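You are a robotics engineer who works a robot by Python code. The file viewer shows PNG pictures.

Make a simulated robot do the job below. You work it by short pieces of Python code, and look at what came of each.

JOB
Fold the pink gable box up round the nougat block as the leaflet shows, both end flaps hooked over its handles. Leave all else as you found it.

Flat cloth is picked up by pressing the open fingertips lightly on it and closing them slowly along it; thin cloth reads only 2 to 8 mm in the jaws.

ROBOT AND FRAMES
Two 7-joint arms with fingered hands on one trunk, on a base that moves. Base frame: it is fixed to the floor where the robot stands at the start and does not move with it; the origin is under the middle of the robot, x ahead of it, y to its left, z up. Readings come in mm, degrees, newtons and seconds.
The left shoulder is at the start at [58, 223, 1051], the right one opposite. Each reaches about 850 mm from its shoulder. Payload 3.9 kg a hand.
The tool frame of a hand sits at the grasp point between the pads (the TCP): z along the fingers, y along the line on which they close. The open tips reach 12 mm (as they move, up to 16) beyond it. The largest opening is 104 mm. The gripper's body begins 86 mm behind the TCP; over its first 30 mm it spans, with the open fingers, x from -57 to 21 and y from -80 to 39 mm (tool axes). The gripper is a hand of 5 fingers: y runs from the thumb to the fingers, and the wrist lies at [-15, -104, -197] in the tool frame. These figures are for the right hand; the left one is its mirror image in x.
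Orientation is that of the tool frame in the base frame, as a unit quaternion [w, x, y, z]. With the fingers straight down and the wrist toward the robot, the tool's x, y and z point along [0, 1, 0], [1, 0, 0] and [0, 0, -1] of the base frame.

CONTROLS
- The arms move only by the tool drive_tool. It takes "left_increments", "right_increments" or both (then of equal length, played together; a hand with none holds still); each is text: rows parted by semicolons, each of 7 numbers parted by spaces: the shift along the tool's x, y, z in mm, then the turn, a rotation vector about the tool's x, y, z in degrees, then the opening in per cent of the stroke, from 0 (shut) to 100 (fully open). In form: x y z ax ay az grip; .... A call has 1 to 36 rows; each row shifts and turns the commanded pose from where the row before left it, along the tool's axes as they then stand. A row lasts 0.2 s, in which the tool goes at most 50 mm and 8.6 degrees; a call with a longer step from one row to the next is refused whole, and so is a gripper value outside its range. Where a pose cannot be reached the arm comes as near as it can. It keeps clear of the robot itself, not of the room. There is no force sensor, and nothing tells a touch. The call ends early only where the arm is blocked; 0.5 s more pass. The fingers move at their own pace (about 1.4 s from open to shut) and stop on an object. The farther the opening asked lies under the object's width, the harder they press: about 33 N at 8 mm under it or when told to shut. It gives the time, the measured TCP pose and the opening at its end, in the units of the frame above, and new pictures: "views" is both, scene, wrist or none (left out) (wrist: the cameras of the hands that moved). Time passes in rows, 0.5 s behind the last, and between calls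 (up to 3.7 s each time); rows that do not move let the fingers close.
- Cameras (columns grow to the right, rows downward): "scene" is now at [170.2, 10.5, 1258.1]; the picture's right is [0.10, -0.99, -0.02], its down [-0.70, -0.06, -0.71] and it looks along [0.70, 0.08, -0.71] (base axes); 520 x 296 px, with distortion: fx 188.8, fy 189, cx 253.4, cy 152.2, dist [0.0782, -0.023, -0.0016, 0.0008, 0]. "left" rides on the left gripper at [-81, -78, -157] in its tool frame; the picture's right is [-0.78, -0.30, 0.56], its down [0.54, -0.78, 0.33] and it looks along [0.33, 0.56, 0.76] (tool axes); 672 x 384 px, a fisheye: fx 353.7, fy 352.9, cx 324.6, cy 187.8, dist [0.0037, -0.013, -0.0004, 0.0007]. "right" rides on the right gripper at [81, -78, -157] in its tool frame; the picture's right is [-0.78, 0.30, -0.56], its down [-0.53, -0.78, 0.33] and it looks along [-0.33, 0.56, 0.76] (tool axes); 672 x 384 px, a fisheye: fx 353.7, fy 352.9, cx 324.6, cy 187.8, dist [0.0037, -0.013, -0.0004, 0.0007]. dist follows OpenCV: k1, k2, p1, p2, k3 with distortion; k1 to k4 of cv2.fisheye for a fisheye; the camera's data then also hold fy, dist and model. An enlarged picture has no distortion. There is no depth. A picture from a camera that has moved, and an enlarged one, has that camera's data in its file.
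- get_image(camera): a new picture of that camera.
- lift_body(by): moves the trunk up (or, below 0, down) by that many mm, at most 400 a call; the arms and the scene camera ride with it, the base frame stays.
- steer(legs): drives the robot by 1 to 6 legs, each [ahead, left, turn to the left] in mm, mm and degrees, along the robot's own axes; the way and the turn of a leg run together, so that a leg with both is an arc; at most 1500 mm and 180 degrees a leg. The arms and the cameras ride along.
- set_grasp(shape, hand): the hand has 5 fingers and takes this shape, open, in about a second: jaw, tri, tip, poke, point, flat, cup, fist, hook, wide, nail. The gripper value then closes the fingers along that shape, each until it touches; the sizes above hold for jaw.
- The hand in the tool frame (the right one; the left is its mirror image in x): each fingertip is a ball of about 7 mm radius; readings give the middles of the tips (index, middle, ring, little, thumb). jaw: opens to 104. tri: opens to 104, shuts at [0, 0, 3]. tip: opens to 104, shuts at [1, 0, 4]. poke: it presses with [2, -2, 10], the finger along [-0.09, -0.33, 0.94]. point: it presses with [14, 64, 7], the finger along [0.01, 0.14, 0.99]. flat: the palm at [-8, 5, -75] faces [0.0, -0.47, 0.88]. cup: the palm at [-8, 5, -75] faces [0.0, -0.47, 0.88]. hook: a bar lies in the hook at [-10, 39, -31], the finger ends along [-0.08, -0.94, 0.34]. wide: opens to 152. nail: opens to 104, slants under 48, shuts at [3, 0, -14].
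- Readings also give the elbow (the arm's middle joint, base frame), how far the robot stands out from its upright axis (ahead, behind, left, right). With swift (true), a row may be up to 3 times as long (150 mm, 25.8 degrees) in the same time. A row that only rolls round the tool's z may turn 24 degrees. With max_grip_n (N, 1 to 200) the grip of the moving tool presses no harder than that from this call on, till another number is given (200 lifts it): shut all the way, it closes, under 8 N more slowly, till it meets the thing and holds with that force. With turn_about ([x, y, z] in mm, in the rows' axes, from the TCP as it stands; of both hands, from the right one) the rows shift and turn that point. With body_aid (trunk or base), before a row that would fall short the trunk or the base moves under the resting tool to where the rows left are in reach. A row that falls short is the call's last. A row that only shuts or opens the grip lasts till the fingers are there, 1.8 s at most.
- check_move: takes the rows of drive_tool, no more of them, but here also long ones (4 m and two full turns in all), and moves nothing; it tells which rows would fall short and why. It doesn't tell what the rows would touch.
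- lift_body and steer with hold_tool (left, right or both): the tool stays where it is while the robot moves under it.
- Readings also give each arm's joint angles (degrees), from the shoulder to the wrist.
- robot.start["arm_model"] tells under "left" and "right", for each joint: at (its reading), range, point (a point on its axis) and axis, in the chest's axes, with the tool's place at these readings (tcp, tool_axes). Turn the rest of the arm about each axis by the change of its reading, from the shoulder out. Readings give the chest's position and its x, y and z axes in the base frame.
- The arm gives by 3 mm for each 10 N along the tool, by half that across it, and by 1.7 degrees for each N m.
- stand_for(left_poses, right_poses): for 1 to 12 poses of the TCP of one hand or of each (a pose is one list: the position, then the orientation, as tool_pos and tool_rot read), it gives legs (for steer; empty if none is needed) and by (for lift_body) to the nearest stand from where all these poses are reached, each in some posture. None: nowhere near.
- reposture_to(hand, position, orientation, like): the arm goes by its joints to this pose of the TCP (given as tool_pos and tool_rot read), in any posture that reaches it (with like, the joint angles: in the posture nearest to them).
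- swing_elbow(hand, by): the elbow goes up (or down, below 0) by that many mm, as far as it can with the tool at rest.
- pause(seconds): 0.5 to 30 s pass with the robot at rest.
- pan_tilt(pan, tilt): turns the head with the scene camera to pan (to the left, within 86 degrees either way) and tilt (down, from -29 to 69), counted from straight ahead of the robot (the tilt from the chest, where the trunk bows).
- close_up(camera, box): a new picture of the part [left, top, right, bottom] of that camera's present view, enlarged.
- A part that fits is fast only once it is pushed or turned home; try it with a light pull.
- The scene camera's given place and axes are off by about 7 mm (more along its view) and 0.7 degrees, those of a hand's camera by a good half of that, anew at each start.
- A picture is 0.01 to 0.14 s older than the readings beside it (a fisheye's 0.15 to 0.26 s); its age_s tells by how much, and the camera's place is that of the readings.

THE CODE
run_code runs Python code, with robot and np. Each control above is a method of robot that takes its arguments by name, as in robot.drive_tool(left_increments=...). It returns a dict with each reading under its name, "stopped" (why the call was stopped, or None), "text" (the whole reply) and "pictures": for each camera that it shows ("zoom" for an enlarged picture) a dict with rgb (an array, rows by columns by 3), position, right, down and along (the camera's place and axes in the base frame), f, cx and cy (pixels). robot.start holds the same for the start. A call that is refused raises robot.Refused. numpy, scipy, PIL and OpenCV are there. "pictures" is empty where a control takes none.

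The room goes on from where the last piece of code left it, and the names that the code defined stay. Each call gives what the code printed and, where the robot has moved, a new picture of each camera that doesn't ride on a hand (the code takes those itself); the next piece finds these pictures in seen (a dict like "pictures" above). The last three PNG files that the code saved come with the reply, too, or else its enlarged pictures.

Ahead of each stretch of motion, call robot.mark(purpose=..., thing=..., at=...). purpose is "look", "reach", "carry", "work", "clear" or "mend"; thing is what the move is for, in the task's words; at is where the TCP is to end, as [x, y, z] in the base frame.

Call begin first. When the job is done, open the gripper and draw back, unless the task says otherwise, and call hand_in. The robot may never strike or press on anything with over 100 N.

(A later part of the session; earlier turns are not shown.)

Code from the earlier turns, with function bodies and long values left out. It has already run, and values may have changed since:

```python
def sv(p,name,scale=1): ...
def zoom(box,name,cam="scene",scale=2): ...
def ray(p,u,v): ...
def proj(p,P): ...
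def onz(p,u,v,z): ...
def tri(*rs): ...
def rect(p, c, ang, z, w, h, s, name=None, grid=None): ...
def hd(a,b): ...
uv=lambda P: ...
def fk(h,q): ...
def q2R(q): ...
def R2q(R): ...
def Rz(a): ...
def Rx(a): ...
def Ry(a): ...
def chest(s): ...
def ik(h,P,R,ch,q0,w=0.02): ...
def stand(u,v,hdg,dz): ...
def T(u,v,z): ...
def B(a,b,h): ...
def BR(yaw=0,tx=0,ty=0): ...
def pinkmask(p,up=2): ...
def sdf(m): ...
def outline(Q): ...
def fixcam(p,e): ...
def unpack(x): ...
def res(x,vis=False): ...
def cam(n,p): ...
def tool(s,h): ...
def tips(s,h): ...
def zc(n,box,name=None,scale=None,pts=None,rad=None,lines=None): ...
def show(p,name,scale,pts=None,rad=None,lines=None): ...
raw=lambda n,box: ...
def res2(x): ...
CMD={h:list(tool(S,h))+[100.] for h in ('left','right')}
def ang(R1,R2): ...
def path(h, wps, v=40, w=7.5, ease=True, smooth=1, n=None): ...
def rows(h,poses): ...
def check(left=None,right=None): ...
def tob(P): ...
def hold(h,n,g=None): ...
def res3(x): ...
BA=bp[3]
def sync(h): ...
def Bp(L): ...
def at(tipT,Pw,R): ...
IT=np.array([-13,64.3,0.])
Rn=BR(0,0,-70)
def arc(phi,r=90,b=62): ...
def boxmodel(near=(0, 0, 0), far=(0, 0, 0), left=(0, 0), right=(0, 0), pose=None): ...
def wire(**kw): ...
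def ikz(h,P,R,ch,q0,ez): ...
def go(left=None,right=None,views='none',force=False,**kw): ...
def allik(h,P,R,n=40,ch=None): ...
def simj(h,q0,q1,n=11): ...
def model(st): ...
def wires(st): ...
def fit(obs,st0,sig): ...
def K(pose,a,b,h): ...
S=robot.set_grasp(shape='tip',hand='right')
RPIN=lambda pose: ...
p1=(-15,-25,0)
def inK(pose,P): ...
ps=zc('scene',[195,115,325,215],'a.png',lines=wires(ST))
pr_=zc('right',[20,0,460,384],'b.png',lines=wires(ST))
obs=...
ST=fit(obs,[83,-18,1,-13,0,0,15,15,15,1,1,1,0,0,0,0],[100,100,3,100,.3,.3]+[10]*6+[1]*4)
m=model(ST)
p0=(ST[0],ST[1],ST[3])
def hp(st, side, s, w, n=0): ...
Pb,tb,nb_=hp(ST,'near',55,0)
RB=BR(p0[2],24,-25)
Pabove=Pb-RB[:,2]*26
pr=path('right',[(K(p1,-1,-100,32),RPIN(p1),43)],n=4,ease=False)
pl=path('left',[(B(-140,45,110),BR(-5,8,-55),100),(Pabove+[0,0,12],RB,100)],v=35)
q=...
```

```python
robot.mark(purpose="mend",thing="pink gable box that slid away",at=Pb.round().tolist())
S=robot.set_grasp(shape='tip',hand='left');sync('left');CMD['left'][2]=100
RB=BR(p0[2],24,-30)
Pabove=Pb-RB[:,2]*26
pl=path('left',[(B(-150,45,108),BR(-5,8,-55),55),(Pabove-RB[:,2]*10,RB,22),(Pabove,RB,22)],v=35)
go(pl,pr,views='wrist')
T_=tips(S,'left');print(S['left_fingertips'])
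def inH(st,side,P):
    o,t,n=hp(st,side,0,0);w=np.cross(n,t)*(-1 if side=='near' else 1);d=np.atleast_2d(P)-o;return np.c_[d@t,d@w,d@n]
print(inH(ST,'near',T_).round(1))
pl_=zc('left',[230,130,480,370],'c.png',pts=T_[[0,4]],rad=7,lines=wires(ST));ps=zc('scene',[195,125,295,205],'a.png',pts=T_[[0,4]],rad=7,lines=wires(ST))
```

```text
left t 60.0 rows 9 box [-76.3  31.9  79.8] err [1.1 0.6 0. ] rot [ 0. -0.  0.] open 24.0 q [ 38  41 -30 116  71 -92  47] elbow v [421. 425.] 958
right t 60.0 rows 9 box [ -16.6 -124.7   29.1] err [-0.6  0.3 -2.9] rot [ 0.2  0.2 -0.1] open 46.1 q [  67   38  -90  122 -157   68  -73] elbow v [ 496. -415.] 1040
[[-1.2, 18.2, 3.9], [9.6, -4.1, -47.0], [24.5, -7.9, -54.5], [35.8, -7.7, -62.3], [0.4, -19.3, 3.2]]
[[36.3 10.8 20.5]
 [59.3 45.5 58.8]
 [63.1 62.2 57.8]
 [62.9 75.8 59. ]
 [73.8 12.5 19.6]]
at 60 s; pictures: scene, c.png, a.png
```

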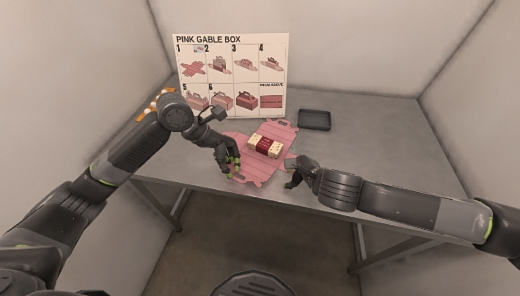

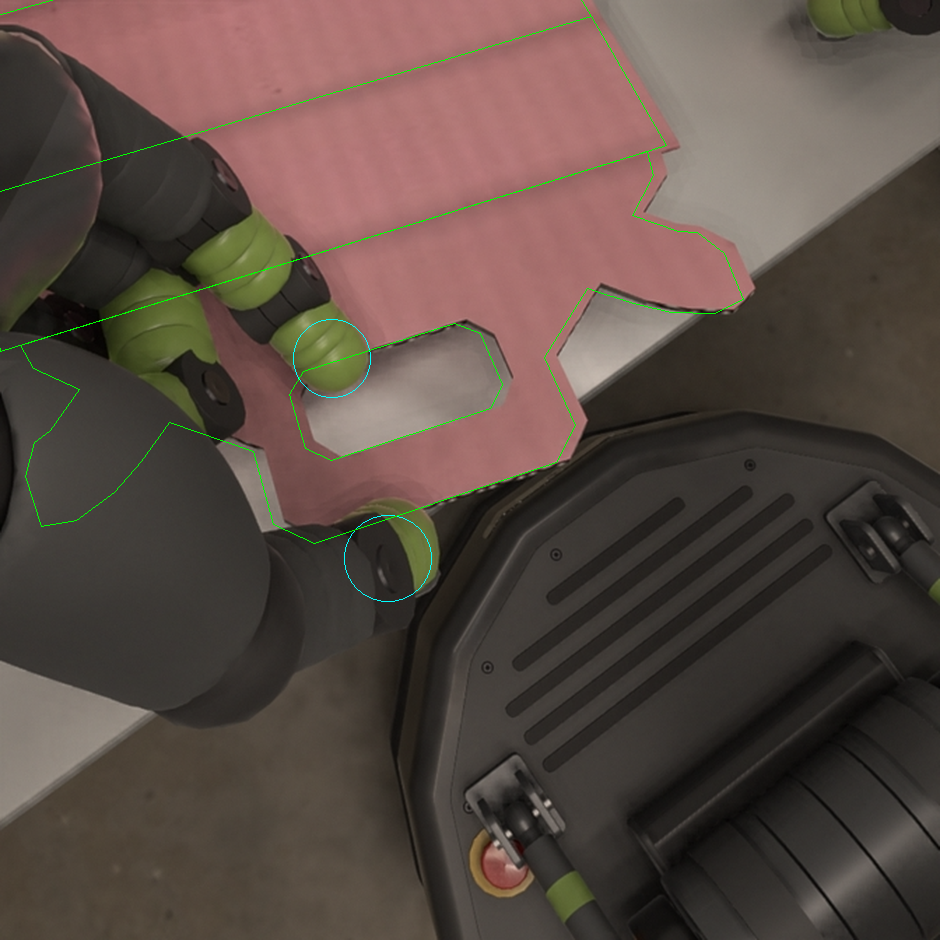

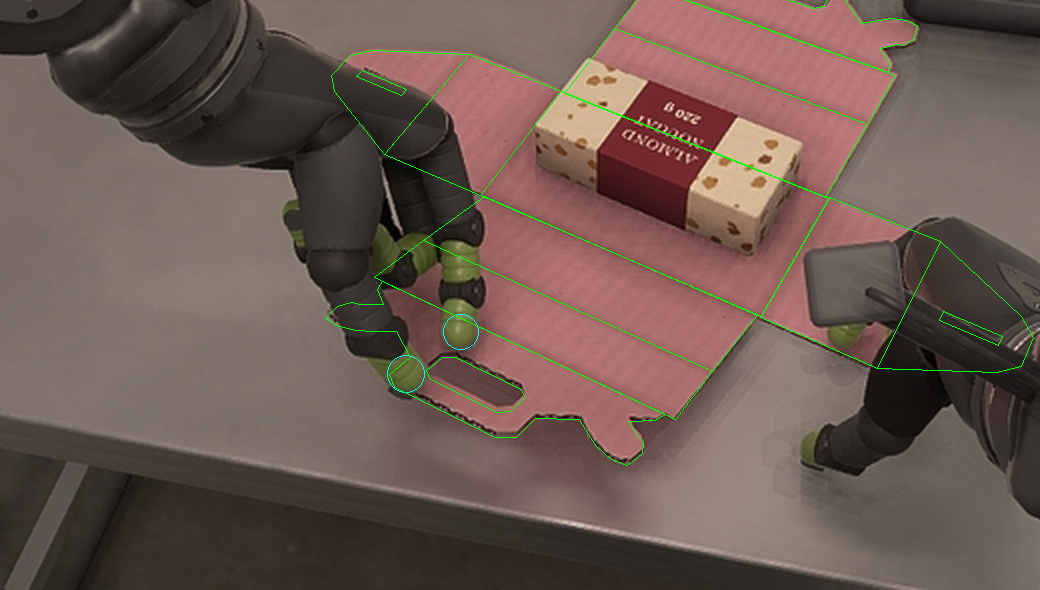

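```python
sync('left');P_,R_=CMD['left'][:2]
Pg=P_+R_[:,2]*26.5+tb*0.7
pl=path('left',[(Pg,R_,22)],v=10,ease=False,n=4)+[(Pg,R_,0)]
go(pl,max_grip_n=14);print(S['left_fingertips'],inH(ST,'near',tips(S,'left')[[0,4]]).round(1))
pl_=zc('left',[250,170,450,370],'c.png',lines=wires(ST))
if 7<S['left_opening']<19:
    Pe=Pg+B(-187,-25,58)-B(-87.4,20,58)-[0,0,6]
    pl=path('left',[(Pe,Rz(12.5)@R_,0)],v=14)
    robot.mark(purpose="mend",thing="pink gable box that slid away",at=Pe.round().tolist())
    go(pl,views='wrist')
    ST[:4]=[-12,-25,-0.8,0];ST[6:9]=[21,21,22]
    pl_=zc('left',[200,0,560,384],'b.png',lines=wires(ST));ps=zc('scene',[195,115,325,225],'a.png',lines=wires(ST))
```

```text
left t 62.7 rows 5 box [-88.2  20.9  58.9] err [ 0.7 -0.2 -0.2] rot [0. 0. 0.] open 7.3 q [ 34  41 -31 118  69 -90  48] elbow v [405. 425.] 949
[[-1.9, 4.6, 2.2], [8.9, -4.0, -52.9], [24.9, -6.4, -60.1], [35.9, -8.1, -66.0], [0.0, -7.0, 1.8]] [[49.4 -2.2 -0.8]
 [61.  -0.4 -1.6]]
left t 65.3 rows 10 box [-188.1  -24.4   51.8] err [ 0.4 -0.5 -1.3] rot [-0.2 -0.2 -0. ] open 6.7 q [ 20  43 -33 142  52 -90  75] elbow v [347. 432.] 927
at 65 s; pictures: scene, c.png, b.png, a.png
```

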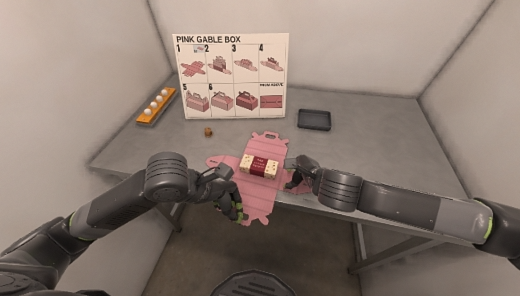

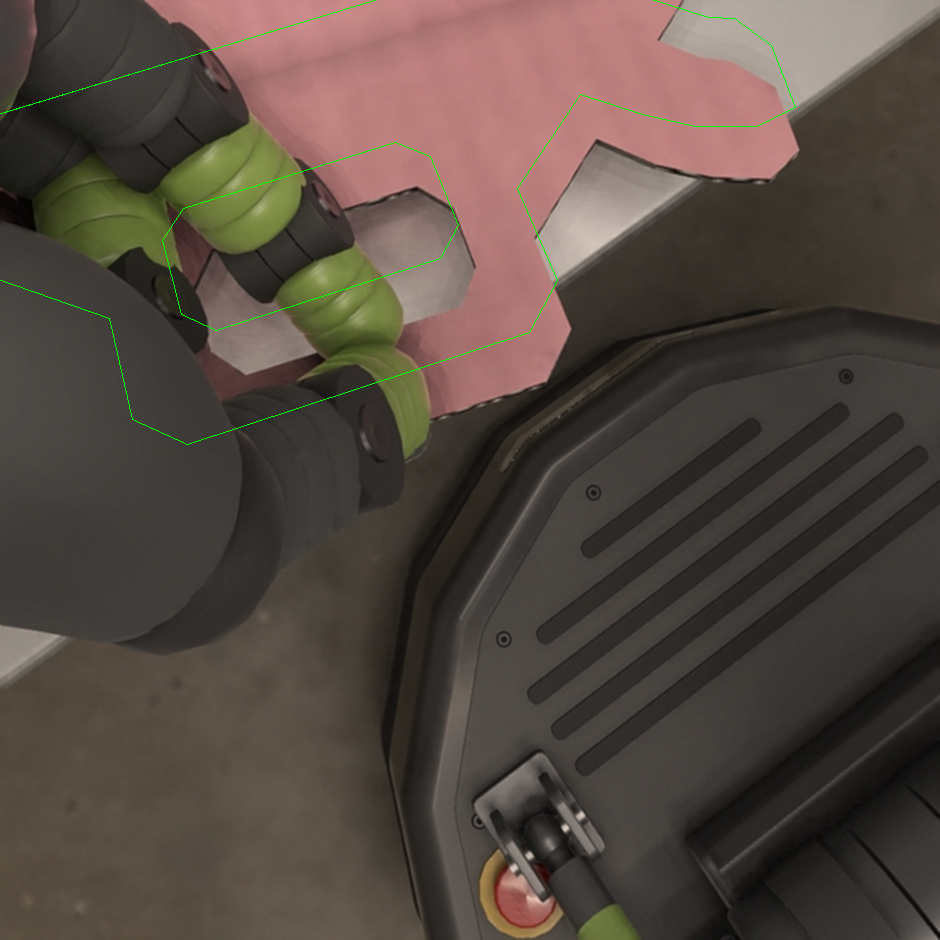

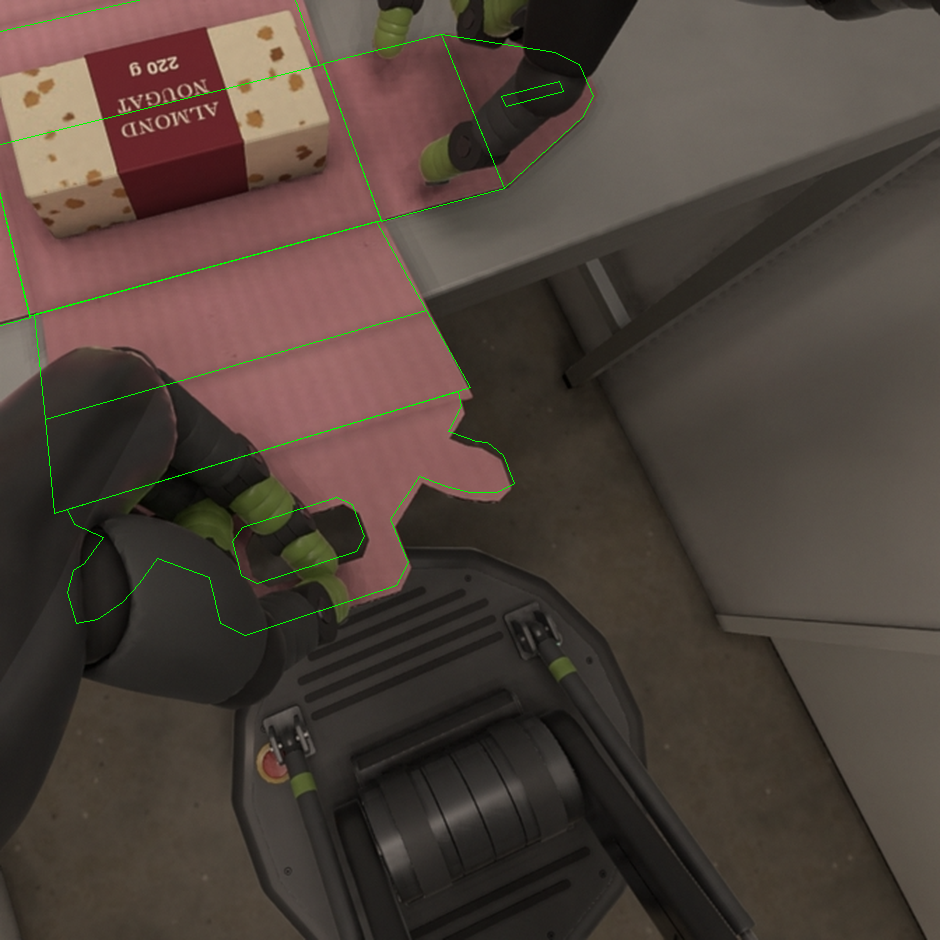

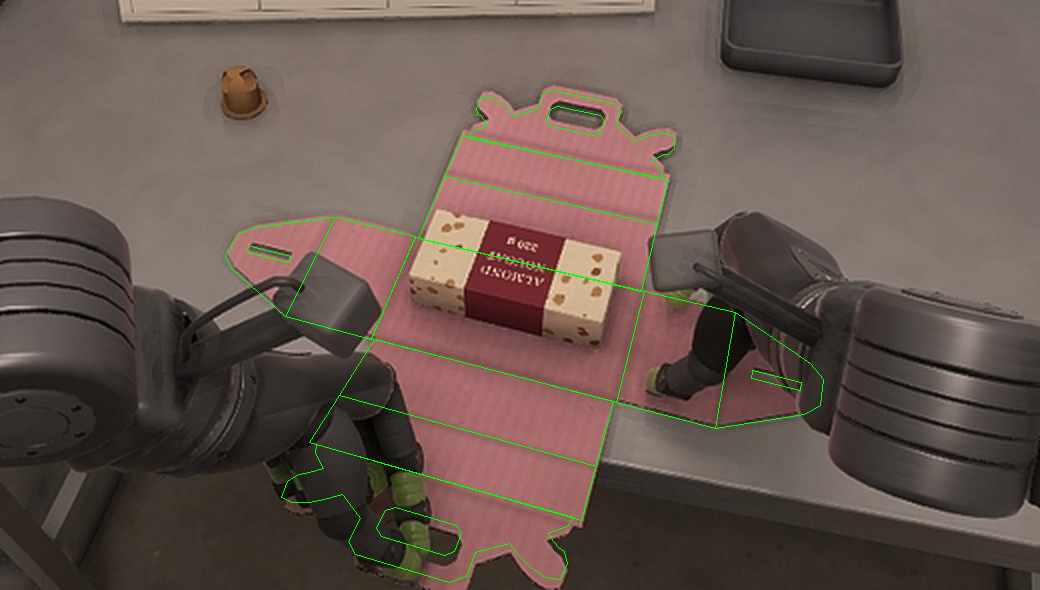

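```python
sync('left');sync('right');P_,R_=CMD['left'][:2]
p1=(-12,-25,0)
IT=np.array([0,58,2.5])
pl=hold('left',1,24);CMD['left'][2]=24
Rm=BR(0,6,-58)
pl+=path('left',[(P_-R_[:,2]*28,R_,24),(at(IT,B(-135,55,92),Rm),Rm,75),(at(IT,B(-147,92,50),Rn),Rn,100),(at(IT,B(-150,78,24),Rn),Rn,100),(at(IT,B(-150,28,12),Rn),Rn,100)],v=30)
CMD['left'][2]=0
pr=hold('right',2)+[(K(p1,-1,-93,h),RPIN(p1),43) for h in (24,18,14,11,9,7.5)]
for p,R,g in pl: print(tob(p+R@np.array([0,7+g*.51,3])).round(),g)
robot.mark(purpose="reach",thing="near side wall of the pink gable box",at=pl[-1][0].round().tolist())
go(pl,pr,max_grip_n=200)
print(tob(tips(S,'left')).round(1),tob(tips(S,'right')).round(1))
ST[6:9]=[23,23,24];ST[9:12]=1.5
pl_=zc('left',[200,0,560,384],'b.png',lines=wires(ST));ps=zc('scene',[195,115,325,225],'a.png',lines=wires(ST))
```

```text
[-172.  -26.   42.] 24
[-167.  -16.   54.] 24.0
[-162.   -4.   65.] 30.246289817576823
[-157.   10.   72.] 41.2720580613702
[-154.   24.   78.] 52.29782630516358
[-151.   39.   85.] 63.323594548956954
[-149.   54.   86.] 74.34936279275036
[-147.   70.   74.] 85.7303727322743
[-147.   82.   54.] 97.1336603147499
[-148.   77.   34.] 100.0
[-150.   59.   21.] 100.0
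[-150.   40.   15.] 100.0
[-150.   28.   12.] 100.0
Traceback (most recent call last):
  File "code47", line 12, in <module>
    go(pl,pr,max_grip_n=200)
    ~~^^^^^^^^^^^^^^^^^^^^^^
  File "code31", line 9, in go
    if 'every row is in reach' not in t and not force: raise RuntimeError(t)
                                                       ^^^^^^^^^^^^^^^^^^^^^
RuntimeError: left hand would fall short: row 4, 5 (row 4: joint 4 at its end (1 is at the shoulder); short by 13.0 mm and 5.0 degrees; another posture of the arm reaches the last pose; with body_aid the robot looks for a place from which the rows are in reach)
left fingertips at the last pose, as now bent (base frame): [[508.0, -13.0, 834.0], [523.0, 47.0, 845.0], [526.0, 58.0, 832.0], [528.0, 66.0, 823.0], [497.0, -8.0, 832.0]]
right fingertips at the last pose, as now bent (base frame): [[658.0, -229.0, 825.0], [616.0, -243.0, 866.0], [606.0, -258.0, 867.0], [600.0, -271.0, 868.0], [603.0, -207.0, 824.0]]
at 65 s; pictures: scene
```

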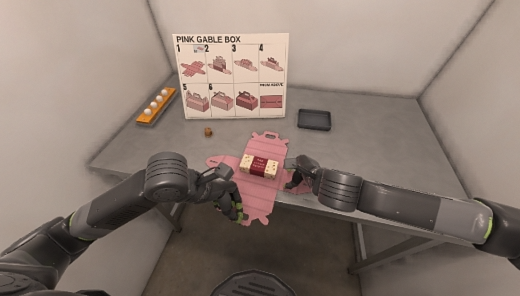

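```python
Rn=BR(0,5,-70)
pl=hold('left',1,24);CMD['left'][2]=24
Rm=BR(0,22,-46);Rm2=BR(0,10,-66)
pl+=path('left',[(P_-R_[:,2]*26+Rz(BA)@[4,0,0],R_,24),(at(IT,B(-112,45,80),Rm),Rm,70),(at(IT,B(-138,94,52),Rm2),Rm2,100),(at(IT,B(-148,78,22),Rn),Rn,100),(at(IT,B(-148,28,11),Rn),Rn,100)],v=30)
CMD['left'][2]=0
q=S['left_joint angles']
for p,R,g in pl:
    q,e,pts=ik('left',p,R,chest(S),q);print(tob(p+R@np.array([0,7+g*.51,3])).round(),tob(p+R@np.array([0,-7-g*.51,3])).round(),round(g),np.round(q),round(e,1))
check(pl,pr+[pr[-1]]*(len(pl)-len(pr)))
```

```text
[-172.  -26.   42.] [-207.  -26.   57.] 24 [ 20.  43. -33. 142.  52. -90.  75.] 0.0
[-164.  -15.   55.] [-199.  -15.   70.] 24 [ 22.  44. -30. 142.  56. -91.  74.] 0.0
[-151.    3.   67.] [-198.    3.   87.] 36 [ 18.  49. -23. 141.  63. -86.  72.] 0.0
[-137.   26.   76.] [-203.   26.  103.] 56 [  8.  53. -10. 140.  71. -78.  67.] 0.0
[-130.   47.   78.] [-212.   47.  109.] 73 [ -5.  52.   3. 138.  77. -72.  59.] 0.0
[-131.   64.   71.] [-224.   65.  100.] 82 [-17.  46.  14. 136.  82. -68.  47.] 0.0
[-135.   78.   61.] [-239.   79.   86.] 91 [-25.  39.  21. 132.  88. -65.  34.] 0.0
[-138.   87.   47.] [-252.   87.   67.] 100 [-29.  32.  23. 128.  95. -64.  21.] 0.0
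[-144.   78.   32.] [-260.   79.   45.] 100 [-31.  27.  22. 125.  97. -63.  11.] 0.0
[-147.   59.   20.] [-263.   59.   30.] 100 [-32.  24.  19. 125.  95. -62.   8.] 0.0
[-148.   40.   14.] [-264.   40.   24.] 100 [-32.  22.  16. 125.  92. -60.   8.] 0.0
[-148.   28.   11.] [-264.   28.   21.] 100 [-32.  21.  14. 126.  90. -59.   9.] 0.0
every row is in reach
left fingertips at the last pose, as now bent (base frame): [[510.0, -14.0, 838.0], [526.0, 45.0, 849.0], [528.0, 57.0, 837.0], [529.0, 66.0, 827.0], [499.0, -9.0, 837.0]]
right fingertips at the last pose, as now bent (base frame): [[658.0, -229.0, 825.0], [616.0, -243.0, 866.0], [606.0, -258.0, 867.0], [600.0, -271.0, 868.0], [603.0, -207.0, 824.0]]
at 65 s; pictures: scene
```

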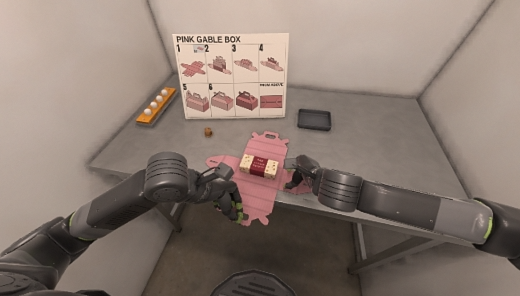

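```python
pl=hold('left',1,24);CMD['left'][2]=24
pl+=path('left',[(P_-R_[:,2]*18+Rz(BA)@[1,0,0],R_,24),(P_-R_[:,2]*36+Rz(BA)@[4,0,0],R_,26),(at(IT,B(-112,45,84),Rm),Rm,70),(at(IT,B(-138,94,52),Rm2),Rm2,100),(at(IT,B(-148,78,22),Rn),Rn,100),(at(IT,B(-148,28,11),Rn),Rn,100)],v=28)
CMD['left'][2]=0
pr=[(K(p1,-1,-93,h),RPIN(p1),43) for h in (21,15,11,9,7.5)]
robot.mark(purpose="reach",thing="near side wall of the pink gable box",at=pl[-1][0].round().tolist())
go(pl,pr,max_grip_n=200)
print(tob(tips(S,'left')).round(1),tob(tips(S,'right')).round(1))
ST[6:9]=[23,23,24];ST[9:12]=1.5
pl_=zc('left',[200,0,560,384],'b.png',lines=wires(ST));ps=zc('scene',[195,115,325,225],'a.png',lines=wires(ST))
```

```text
left t 69.0 rows 13 box [-205.6   30.5   17.9] err [0.1 0.2 0.9] rot [ 0.2  0.1 -0. ] open 96.1 q [-33  28  10 126  93 -52   9] elbow v [107. 375.] 908
right t 69.0 rows 13 box [ -13.5 -118.2   15.8] err [-0.5 -0.2  8.3] rot [ 0.8 -0.2  0. ] open 44.7 q [  66   36  -90  119 -157   66  -74] elbow v [ 498. -408.] 1036
[[-149.2   27.9   11.4]
 [-208.3   78.2   27.5]
 [-212.5   90.3   14.8]
 [-214.4  101.1    6.7]
 [-264.3   28.6   22.5]] [[  15.3 -116.3   12.4]
 [ -18.  -146.2   54.6]
 [ -21.5 -164.3   55.1]
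 [ -22.5 -177.    56.6]
 [ -43.3 -116.3   13.1]]
at 70 s; pictures: scene, b.png, a.png
```

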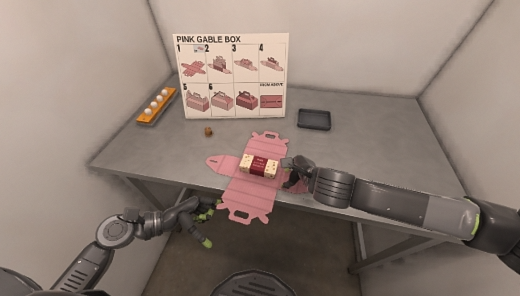

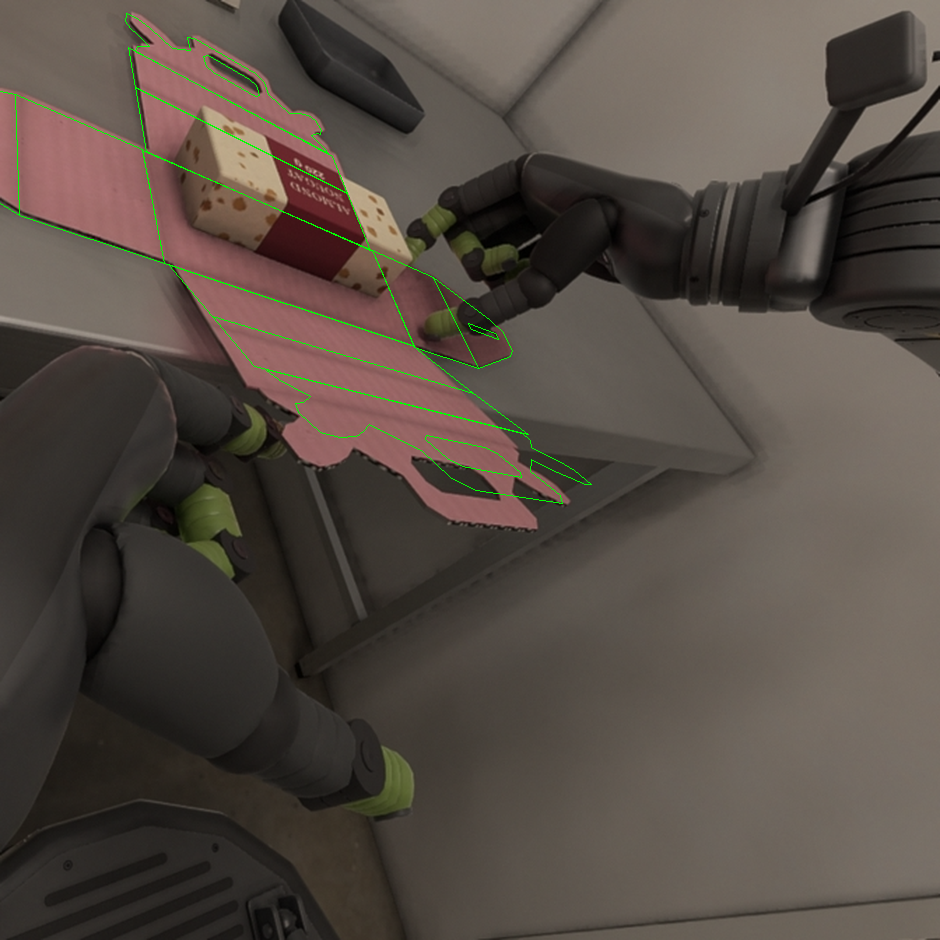

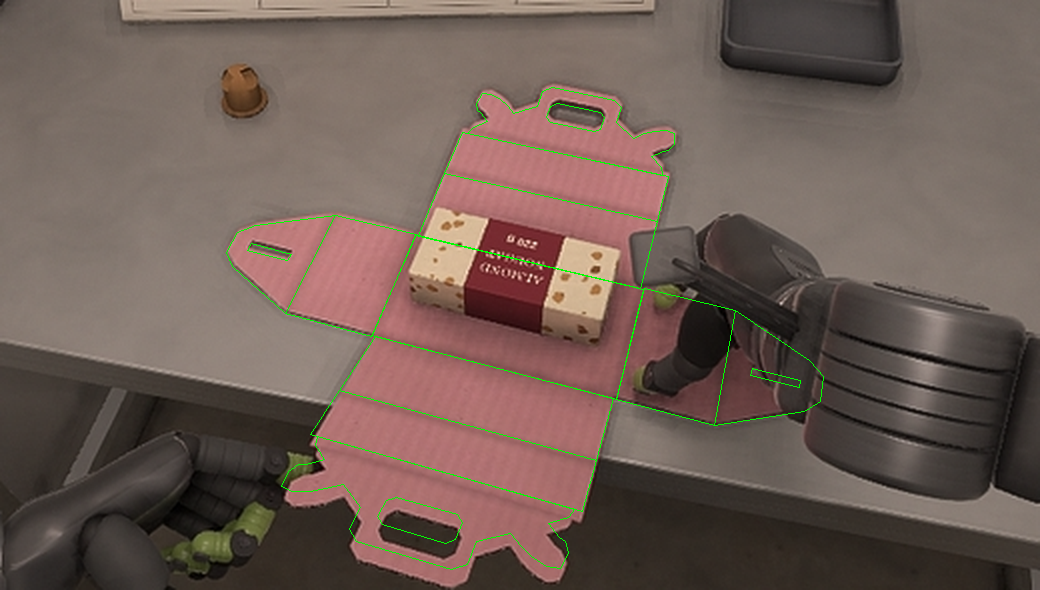

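```python
sync('left')
def arcn(phi,r,b=53): return K(p1,-40.5-r*np.cos(np.radians(phi)),b,r*np.sin(np.radians(phi)))
ph=[11,19,29,40,51,62,72,80,84]
pl=[(at(IT,arcn(f,97-8*f/84),Rn),Rn,100) for f in ph]
robot.mark(purpose="work",thing="near side wall of the pink gable box",at=pl[-1][0].round().tolist())
go(pl)
print(tob(tips(S,'left')[0]).round(1))
ST[6:9]=[88,95,95]
pl_=zc('left',[200,0,560,384],'b.png',lines=wires(ST));ps=zc('scene',[195,105,325,215],'a.png',lines=wires(ST));pr_=zc('right',[0,0,460,384],'c.png',lines=wires(ST))
```

```text
left t 72.3 rows 9 box [-119.8   28.7   94.8] err [-0.3 -1.6  0.3] rot [0.3 0.1 0. ] open 92.2 q [-12  35   6 128  85 -55  34] elbow v [210. 407.] 893
[-61.5  26.2  89.9]
at 74 s; pictures: scene, b.png, a.png, c.png
```

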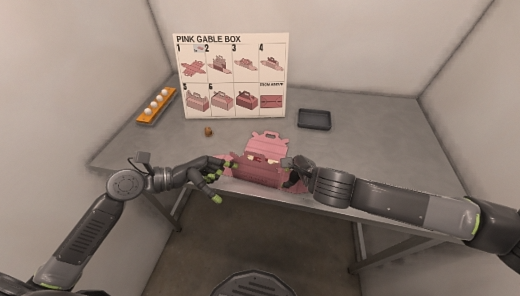

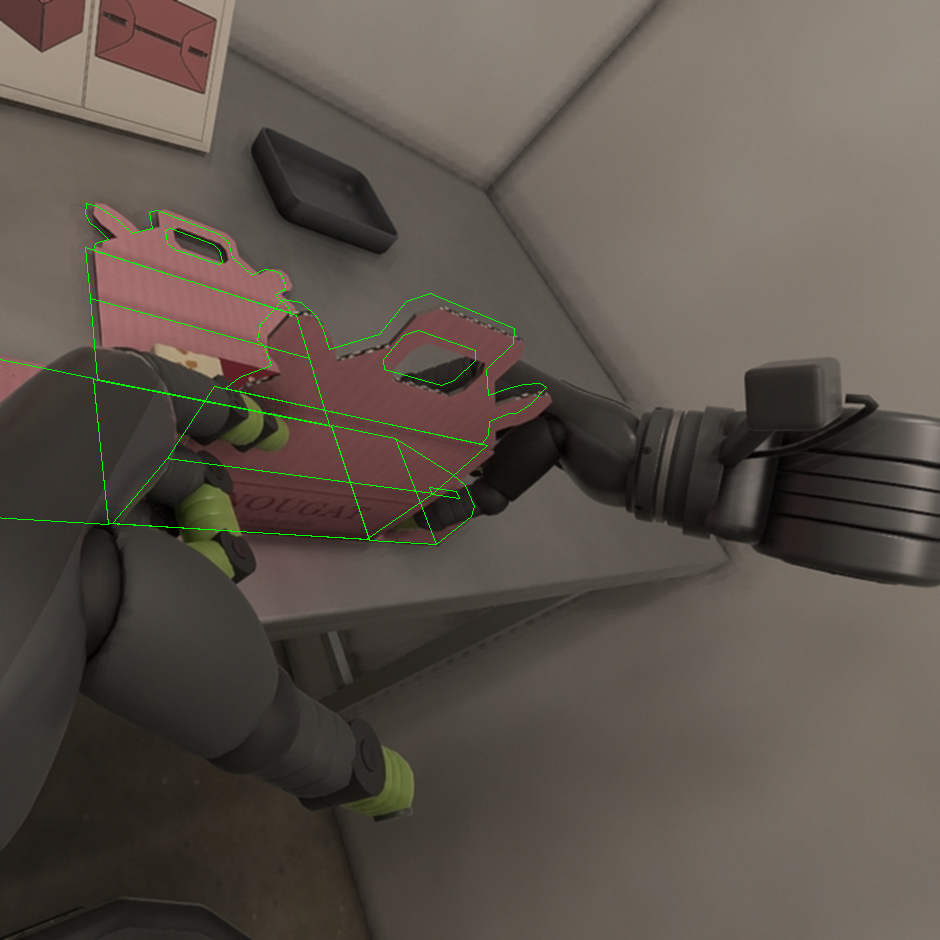

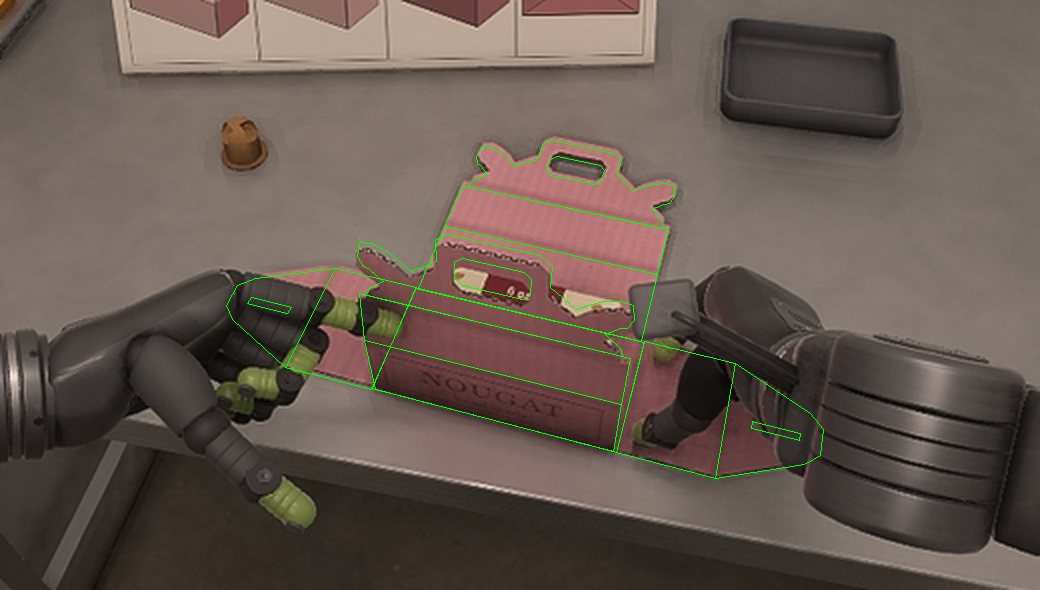

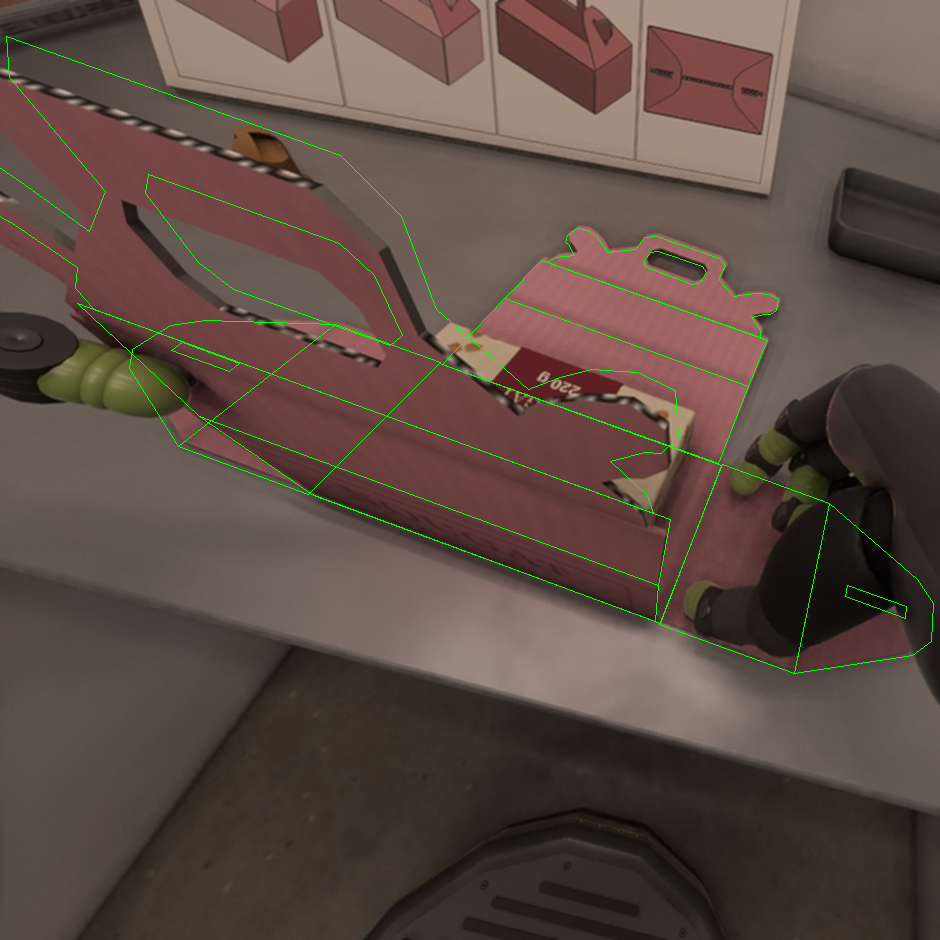

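```python
sync('left')
ph=[90,99,108,115,119,119,114,104,92,82,77]
pl=[(at(IT,arcn(f,88-3*max(0,f-84)/35),Rn),Rn,100) for f in ph]
robot.mark(purpose="work",thing="near side wall of the pink gable box",at=pl[4][0].round().tolist())
go(pl)
print(tob(tips(S,'left')[0]).round(1))
ST[6:9]=[90,90,90]
pl_=zc('left',[200,0,560,384],'b.png',lines=wires(ST));ps=zc('scene',[195,105,325,215],'a.png',lines=wires(ST));pr_=zc('right',[0,0,460,384],'c.png',lines=wires(ST))
```

```text
left t 76.6 rows 11 box [-130.3   29.2   90.9] err [-0.3 -1.2 -0.8] rot [-0.4  0.  -0.2] open 90.5 q [-15  35   7 129  86 -53  33] elbow v [197. 409.] 896
[-72.8  26.8  86.2]
at 78 s; pictures: scene, b.png, a.png, c.png
```

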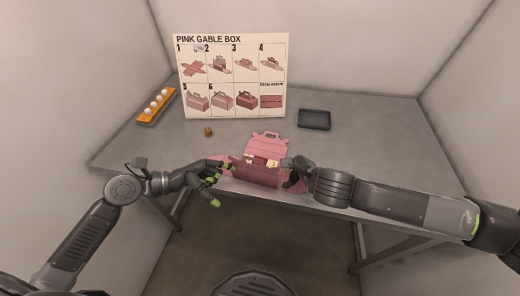

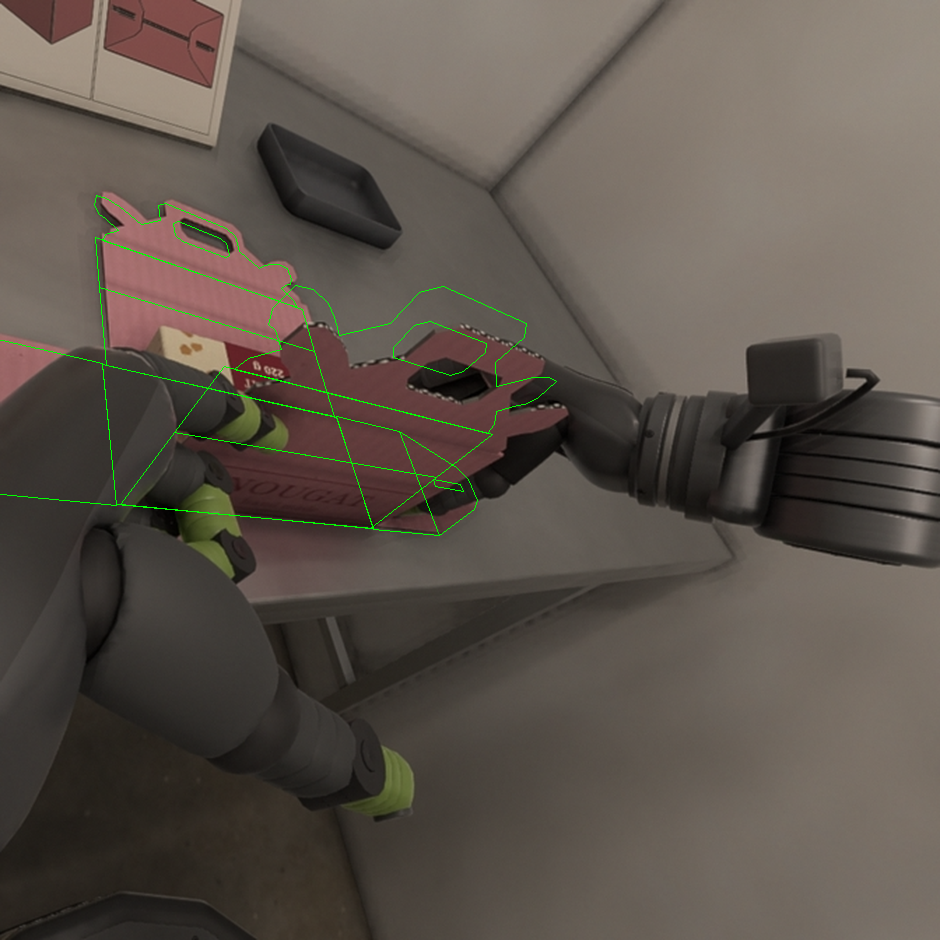

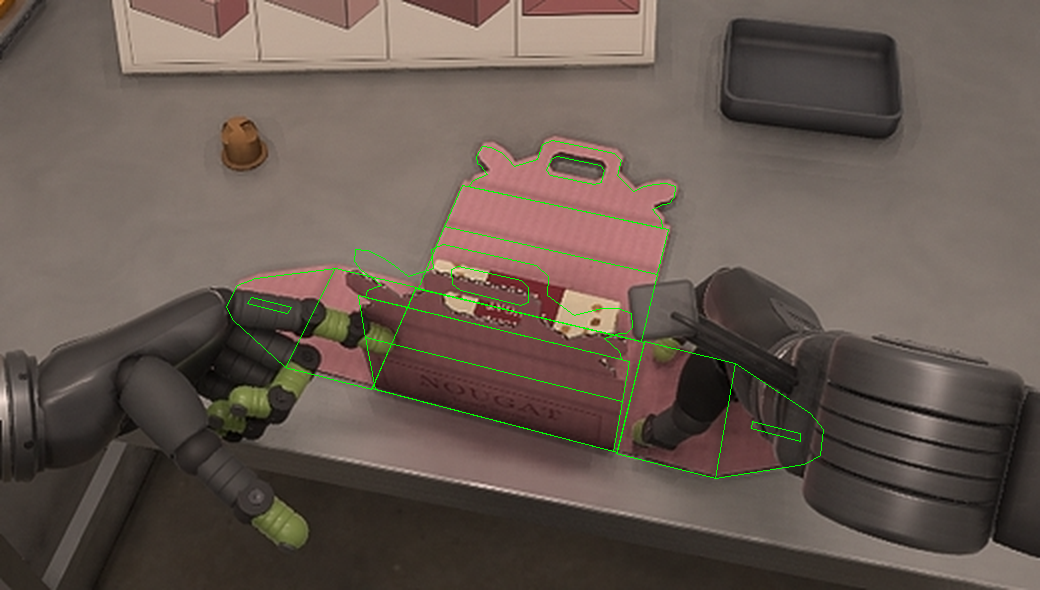

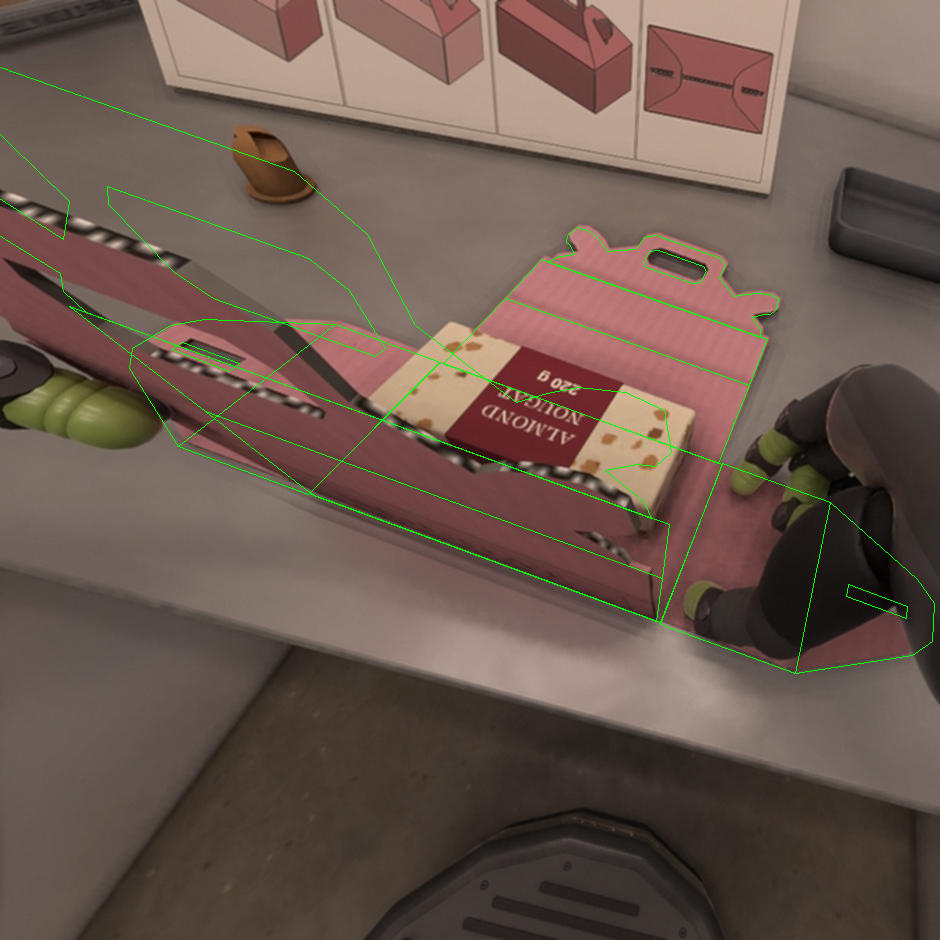

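```python
sync('left')
LPIN=lambda pose: BR(pose[2],0,-25)@Rx(-1.5)
Rm=BR(0,2,-50)
pl=path('left',[(at(IT,arcn(62,88,62),Rn),Rn,100),(at(IT,arcn(56,88,98),Rn),Rn,100),(K(p1,-45,125,62),Rm,60),(K(p1,-3,105,40),LPIN(p1),43),(K(p1,-1,95,20),LPIN(p1),43)],v=26)
for p,R,g in pl: print(inK(p1,p+R@np.array([0,7+g*.51,3])).round(),inK(p1,p+R@np.array([0,-7-g*.51,3])).round(),inK(p1,p+R@np.array([-81,-78,-157])).round())
robot.mark(purpose="reach",thing="left end wall, to hold the box down",at=K(p1,-1,94,9).round().tolist())
go(pl);print(tob(tips(S,'left')).round(1))
ST[6:9]=[60,60,60]
pl_=zc('left',[230,0,672,384],'b.png',lines=wires(ST));ps=zc('scene',[195,105,325,215],'a.png',lines=wires(ST));pr_=zc('right',[0,0,460,384],'c.png',lines=wires(ST))
```

```text
[-72.  60.  81.] [-188.   59.   91.] [-197.  182.  223.]
[-83.  75.  76.] [-198.   75.   87.] [-207.  198.  219.]
[-83.  92.  73.] [-198.   92.   83.] [-207.  215.  215.]
[-72. 103.  70.] [-179.  103.   78.] [-192.  215.  219.]
[-54. 109.  67.] [-151.  108.   73.] [-171.  210.  223.]
[-35. 114.  64.] [-124.  114.   68.] [-149.  203.  225.]
[-18. 119.  60.] [-98. 118.  63.] [-129.  195.  227.]
[ -4. 119.  56.] [-77. 119.  58.] [-114.  179.  228.]
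[  6. 115.  50.] [-62. 115.  51.] [-104.  154.  226.]
[ 15. 110.  45.] [-48. 109.  44.] [-95. 128. 222.]
[ 22. 104.  37.] [-36. 104.  36.] [-89. 101. 214.]
[27. 99. 27.] [-31.  98.  26.] [-84.  92. 204.]
[28. 94. 18.] [-30.  93.  17.] [-83.  87. 195.]
left t 81.5 rows 13 box [-12.3  71.2  21.4] err [0.7 1.2 1.4] rot [ 0.1 -0.3  0.3] open 44.6 q [ 17  40 -20 118  44 -67  38] elbow v [341. 420.] 910
[[ 16.6  69.7  18.1]
 [-17.6  98.9  59.8]
 [-20.4 116.2  60.5]
 [-21.7 130.1  61.4]
 [-43.4  70.3  18.6]]
at 81 s; pictures: scene, b.png, a.png, c.png
```

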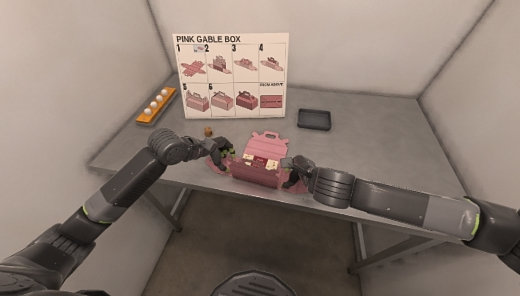

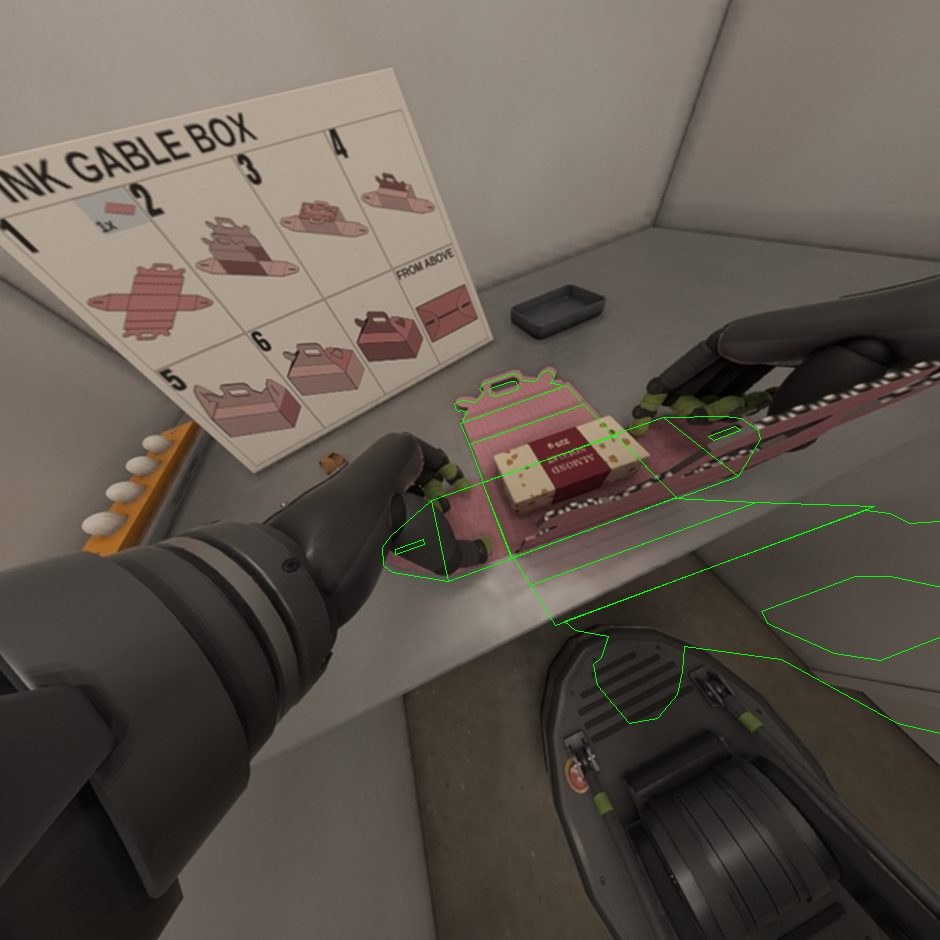

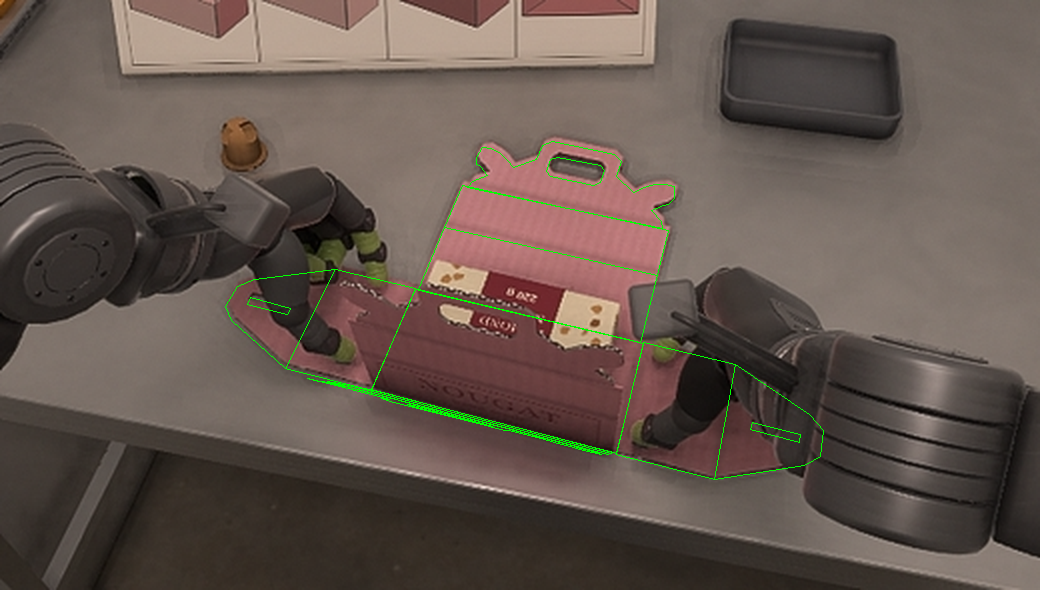

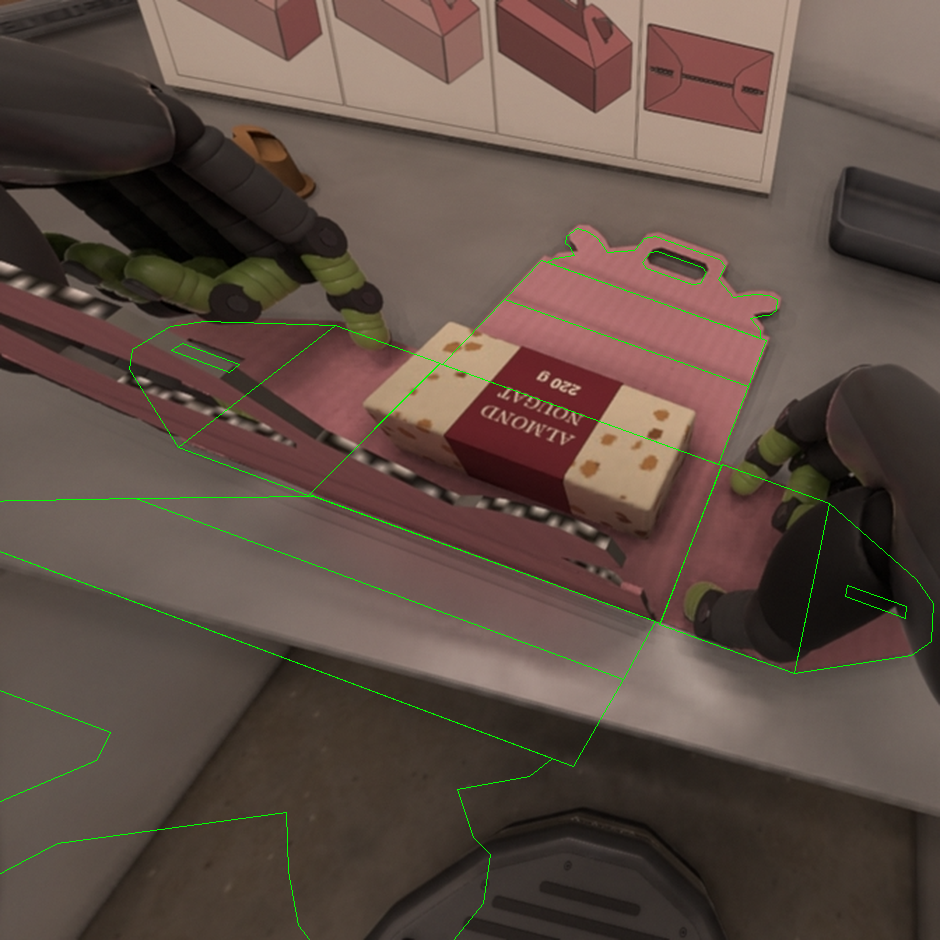

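```python
NI=np.array([1.7,18.6,-1.9]);NT=np.array([2.1,-17.6,-0.5])
for tx in (10,14,18):
  for yaw in (0,10,20):
    R=BR(yaw,tx);P=at(NI,K(p1,212,0,8),R)
    q,e,pts=ik('right',P,R,chest(S),[81,-11,-87,38,-131,65,-119]);print(tx,yaw,np.round(q),round(e,1),inK(p1,P+R@NT).round(1))
pr_=zc('right',[270,40,420,170],'c.png',lines=wires(ST));ps=zc('scene',[245,122,295,152],'a.png',lines=wires(ST))
```

```text
10 0 [  79.  -12.  -84.   29. -126.   65. -128.] 0.0 [176.1   0.4  12.9]
10 10 [  79.   -9.  -83.   33. -123.   62. -138.] 0.0 [176.6  -5.8  12.9]
10 20 [  79.   -7.  -81.   33. -120.   60. -151.] 0.0 [178.1 -11.9  12.9]
14 0 [  81.  -21.  -79.   10. -122.   63. -140.] 0.3 [176.5   0.4  15.4]
14 10 [  80.  -16.  -79.   17. -120.   63. -149.] 0.1 [177.   -5.8  15.4]
14 20 [  80.  -15.  -77.   17. -117.   61. -161.] 0.1 [178.5 -11.8  15.4]
18 0 [  81.  -21.  -77.    7. -120.   64. -143.] 8.1 [177.1   0.4  17.9]
18 10 [  81.  -20.  -75.    7. -118.   62. -155.] 7.2 [177.6  -5.7  17.9]
18 20 [  81.  -20.  -73.    7. -116.   61. -167.] 7.6 [179.1 -11.5  17.9]
at 81 s; pictures: c.png, a.png
```

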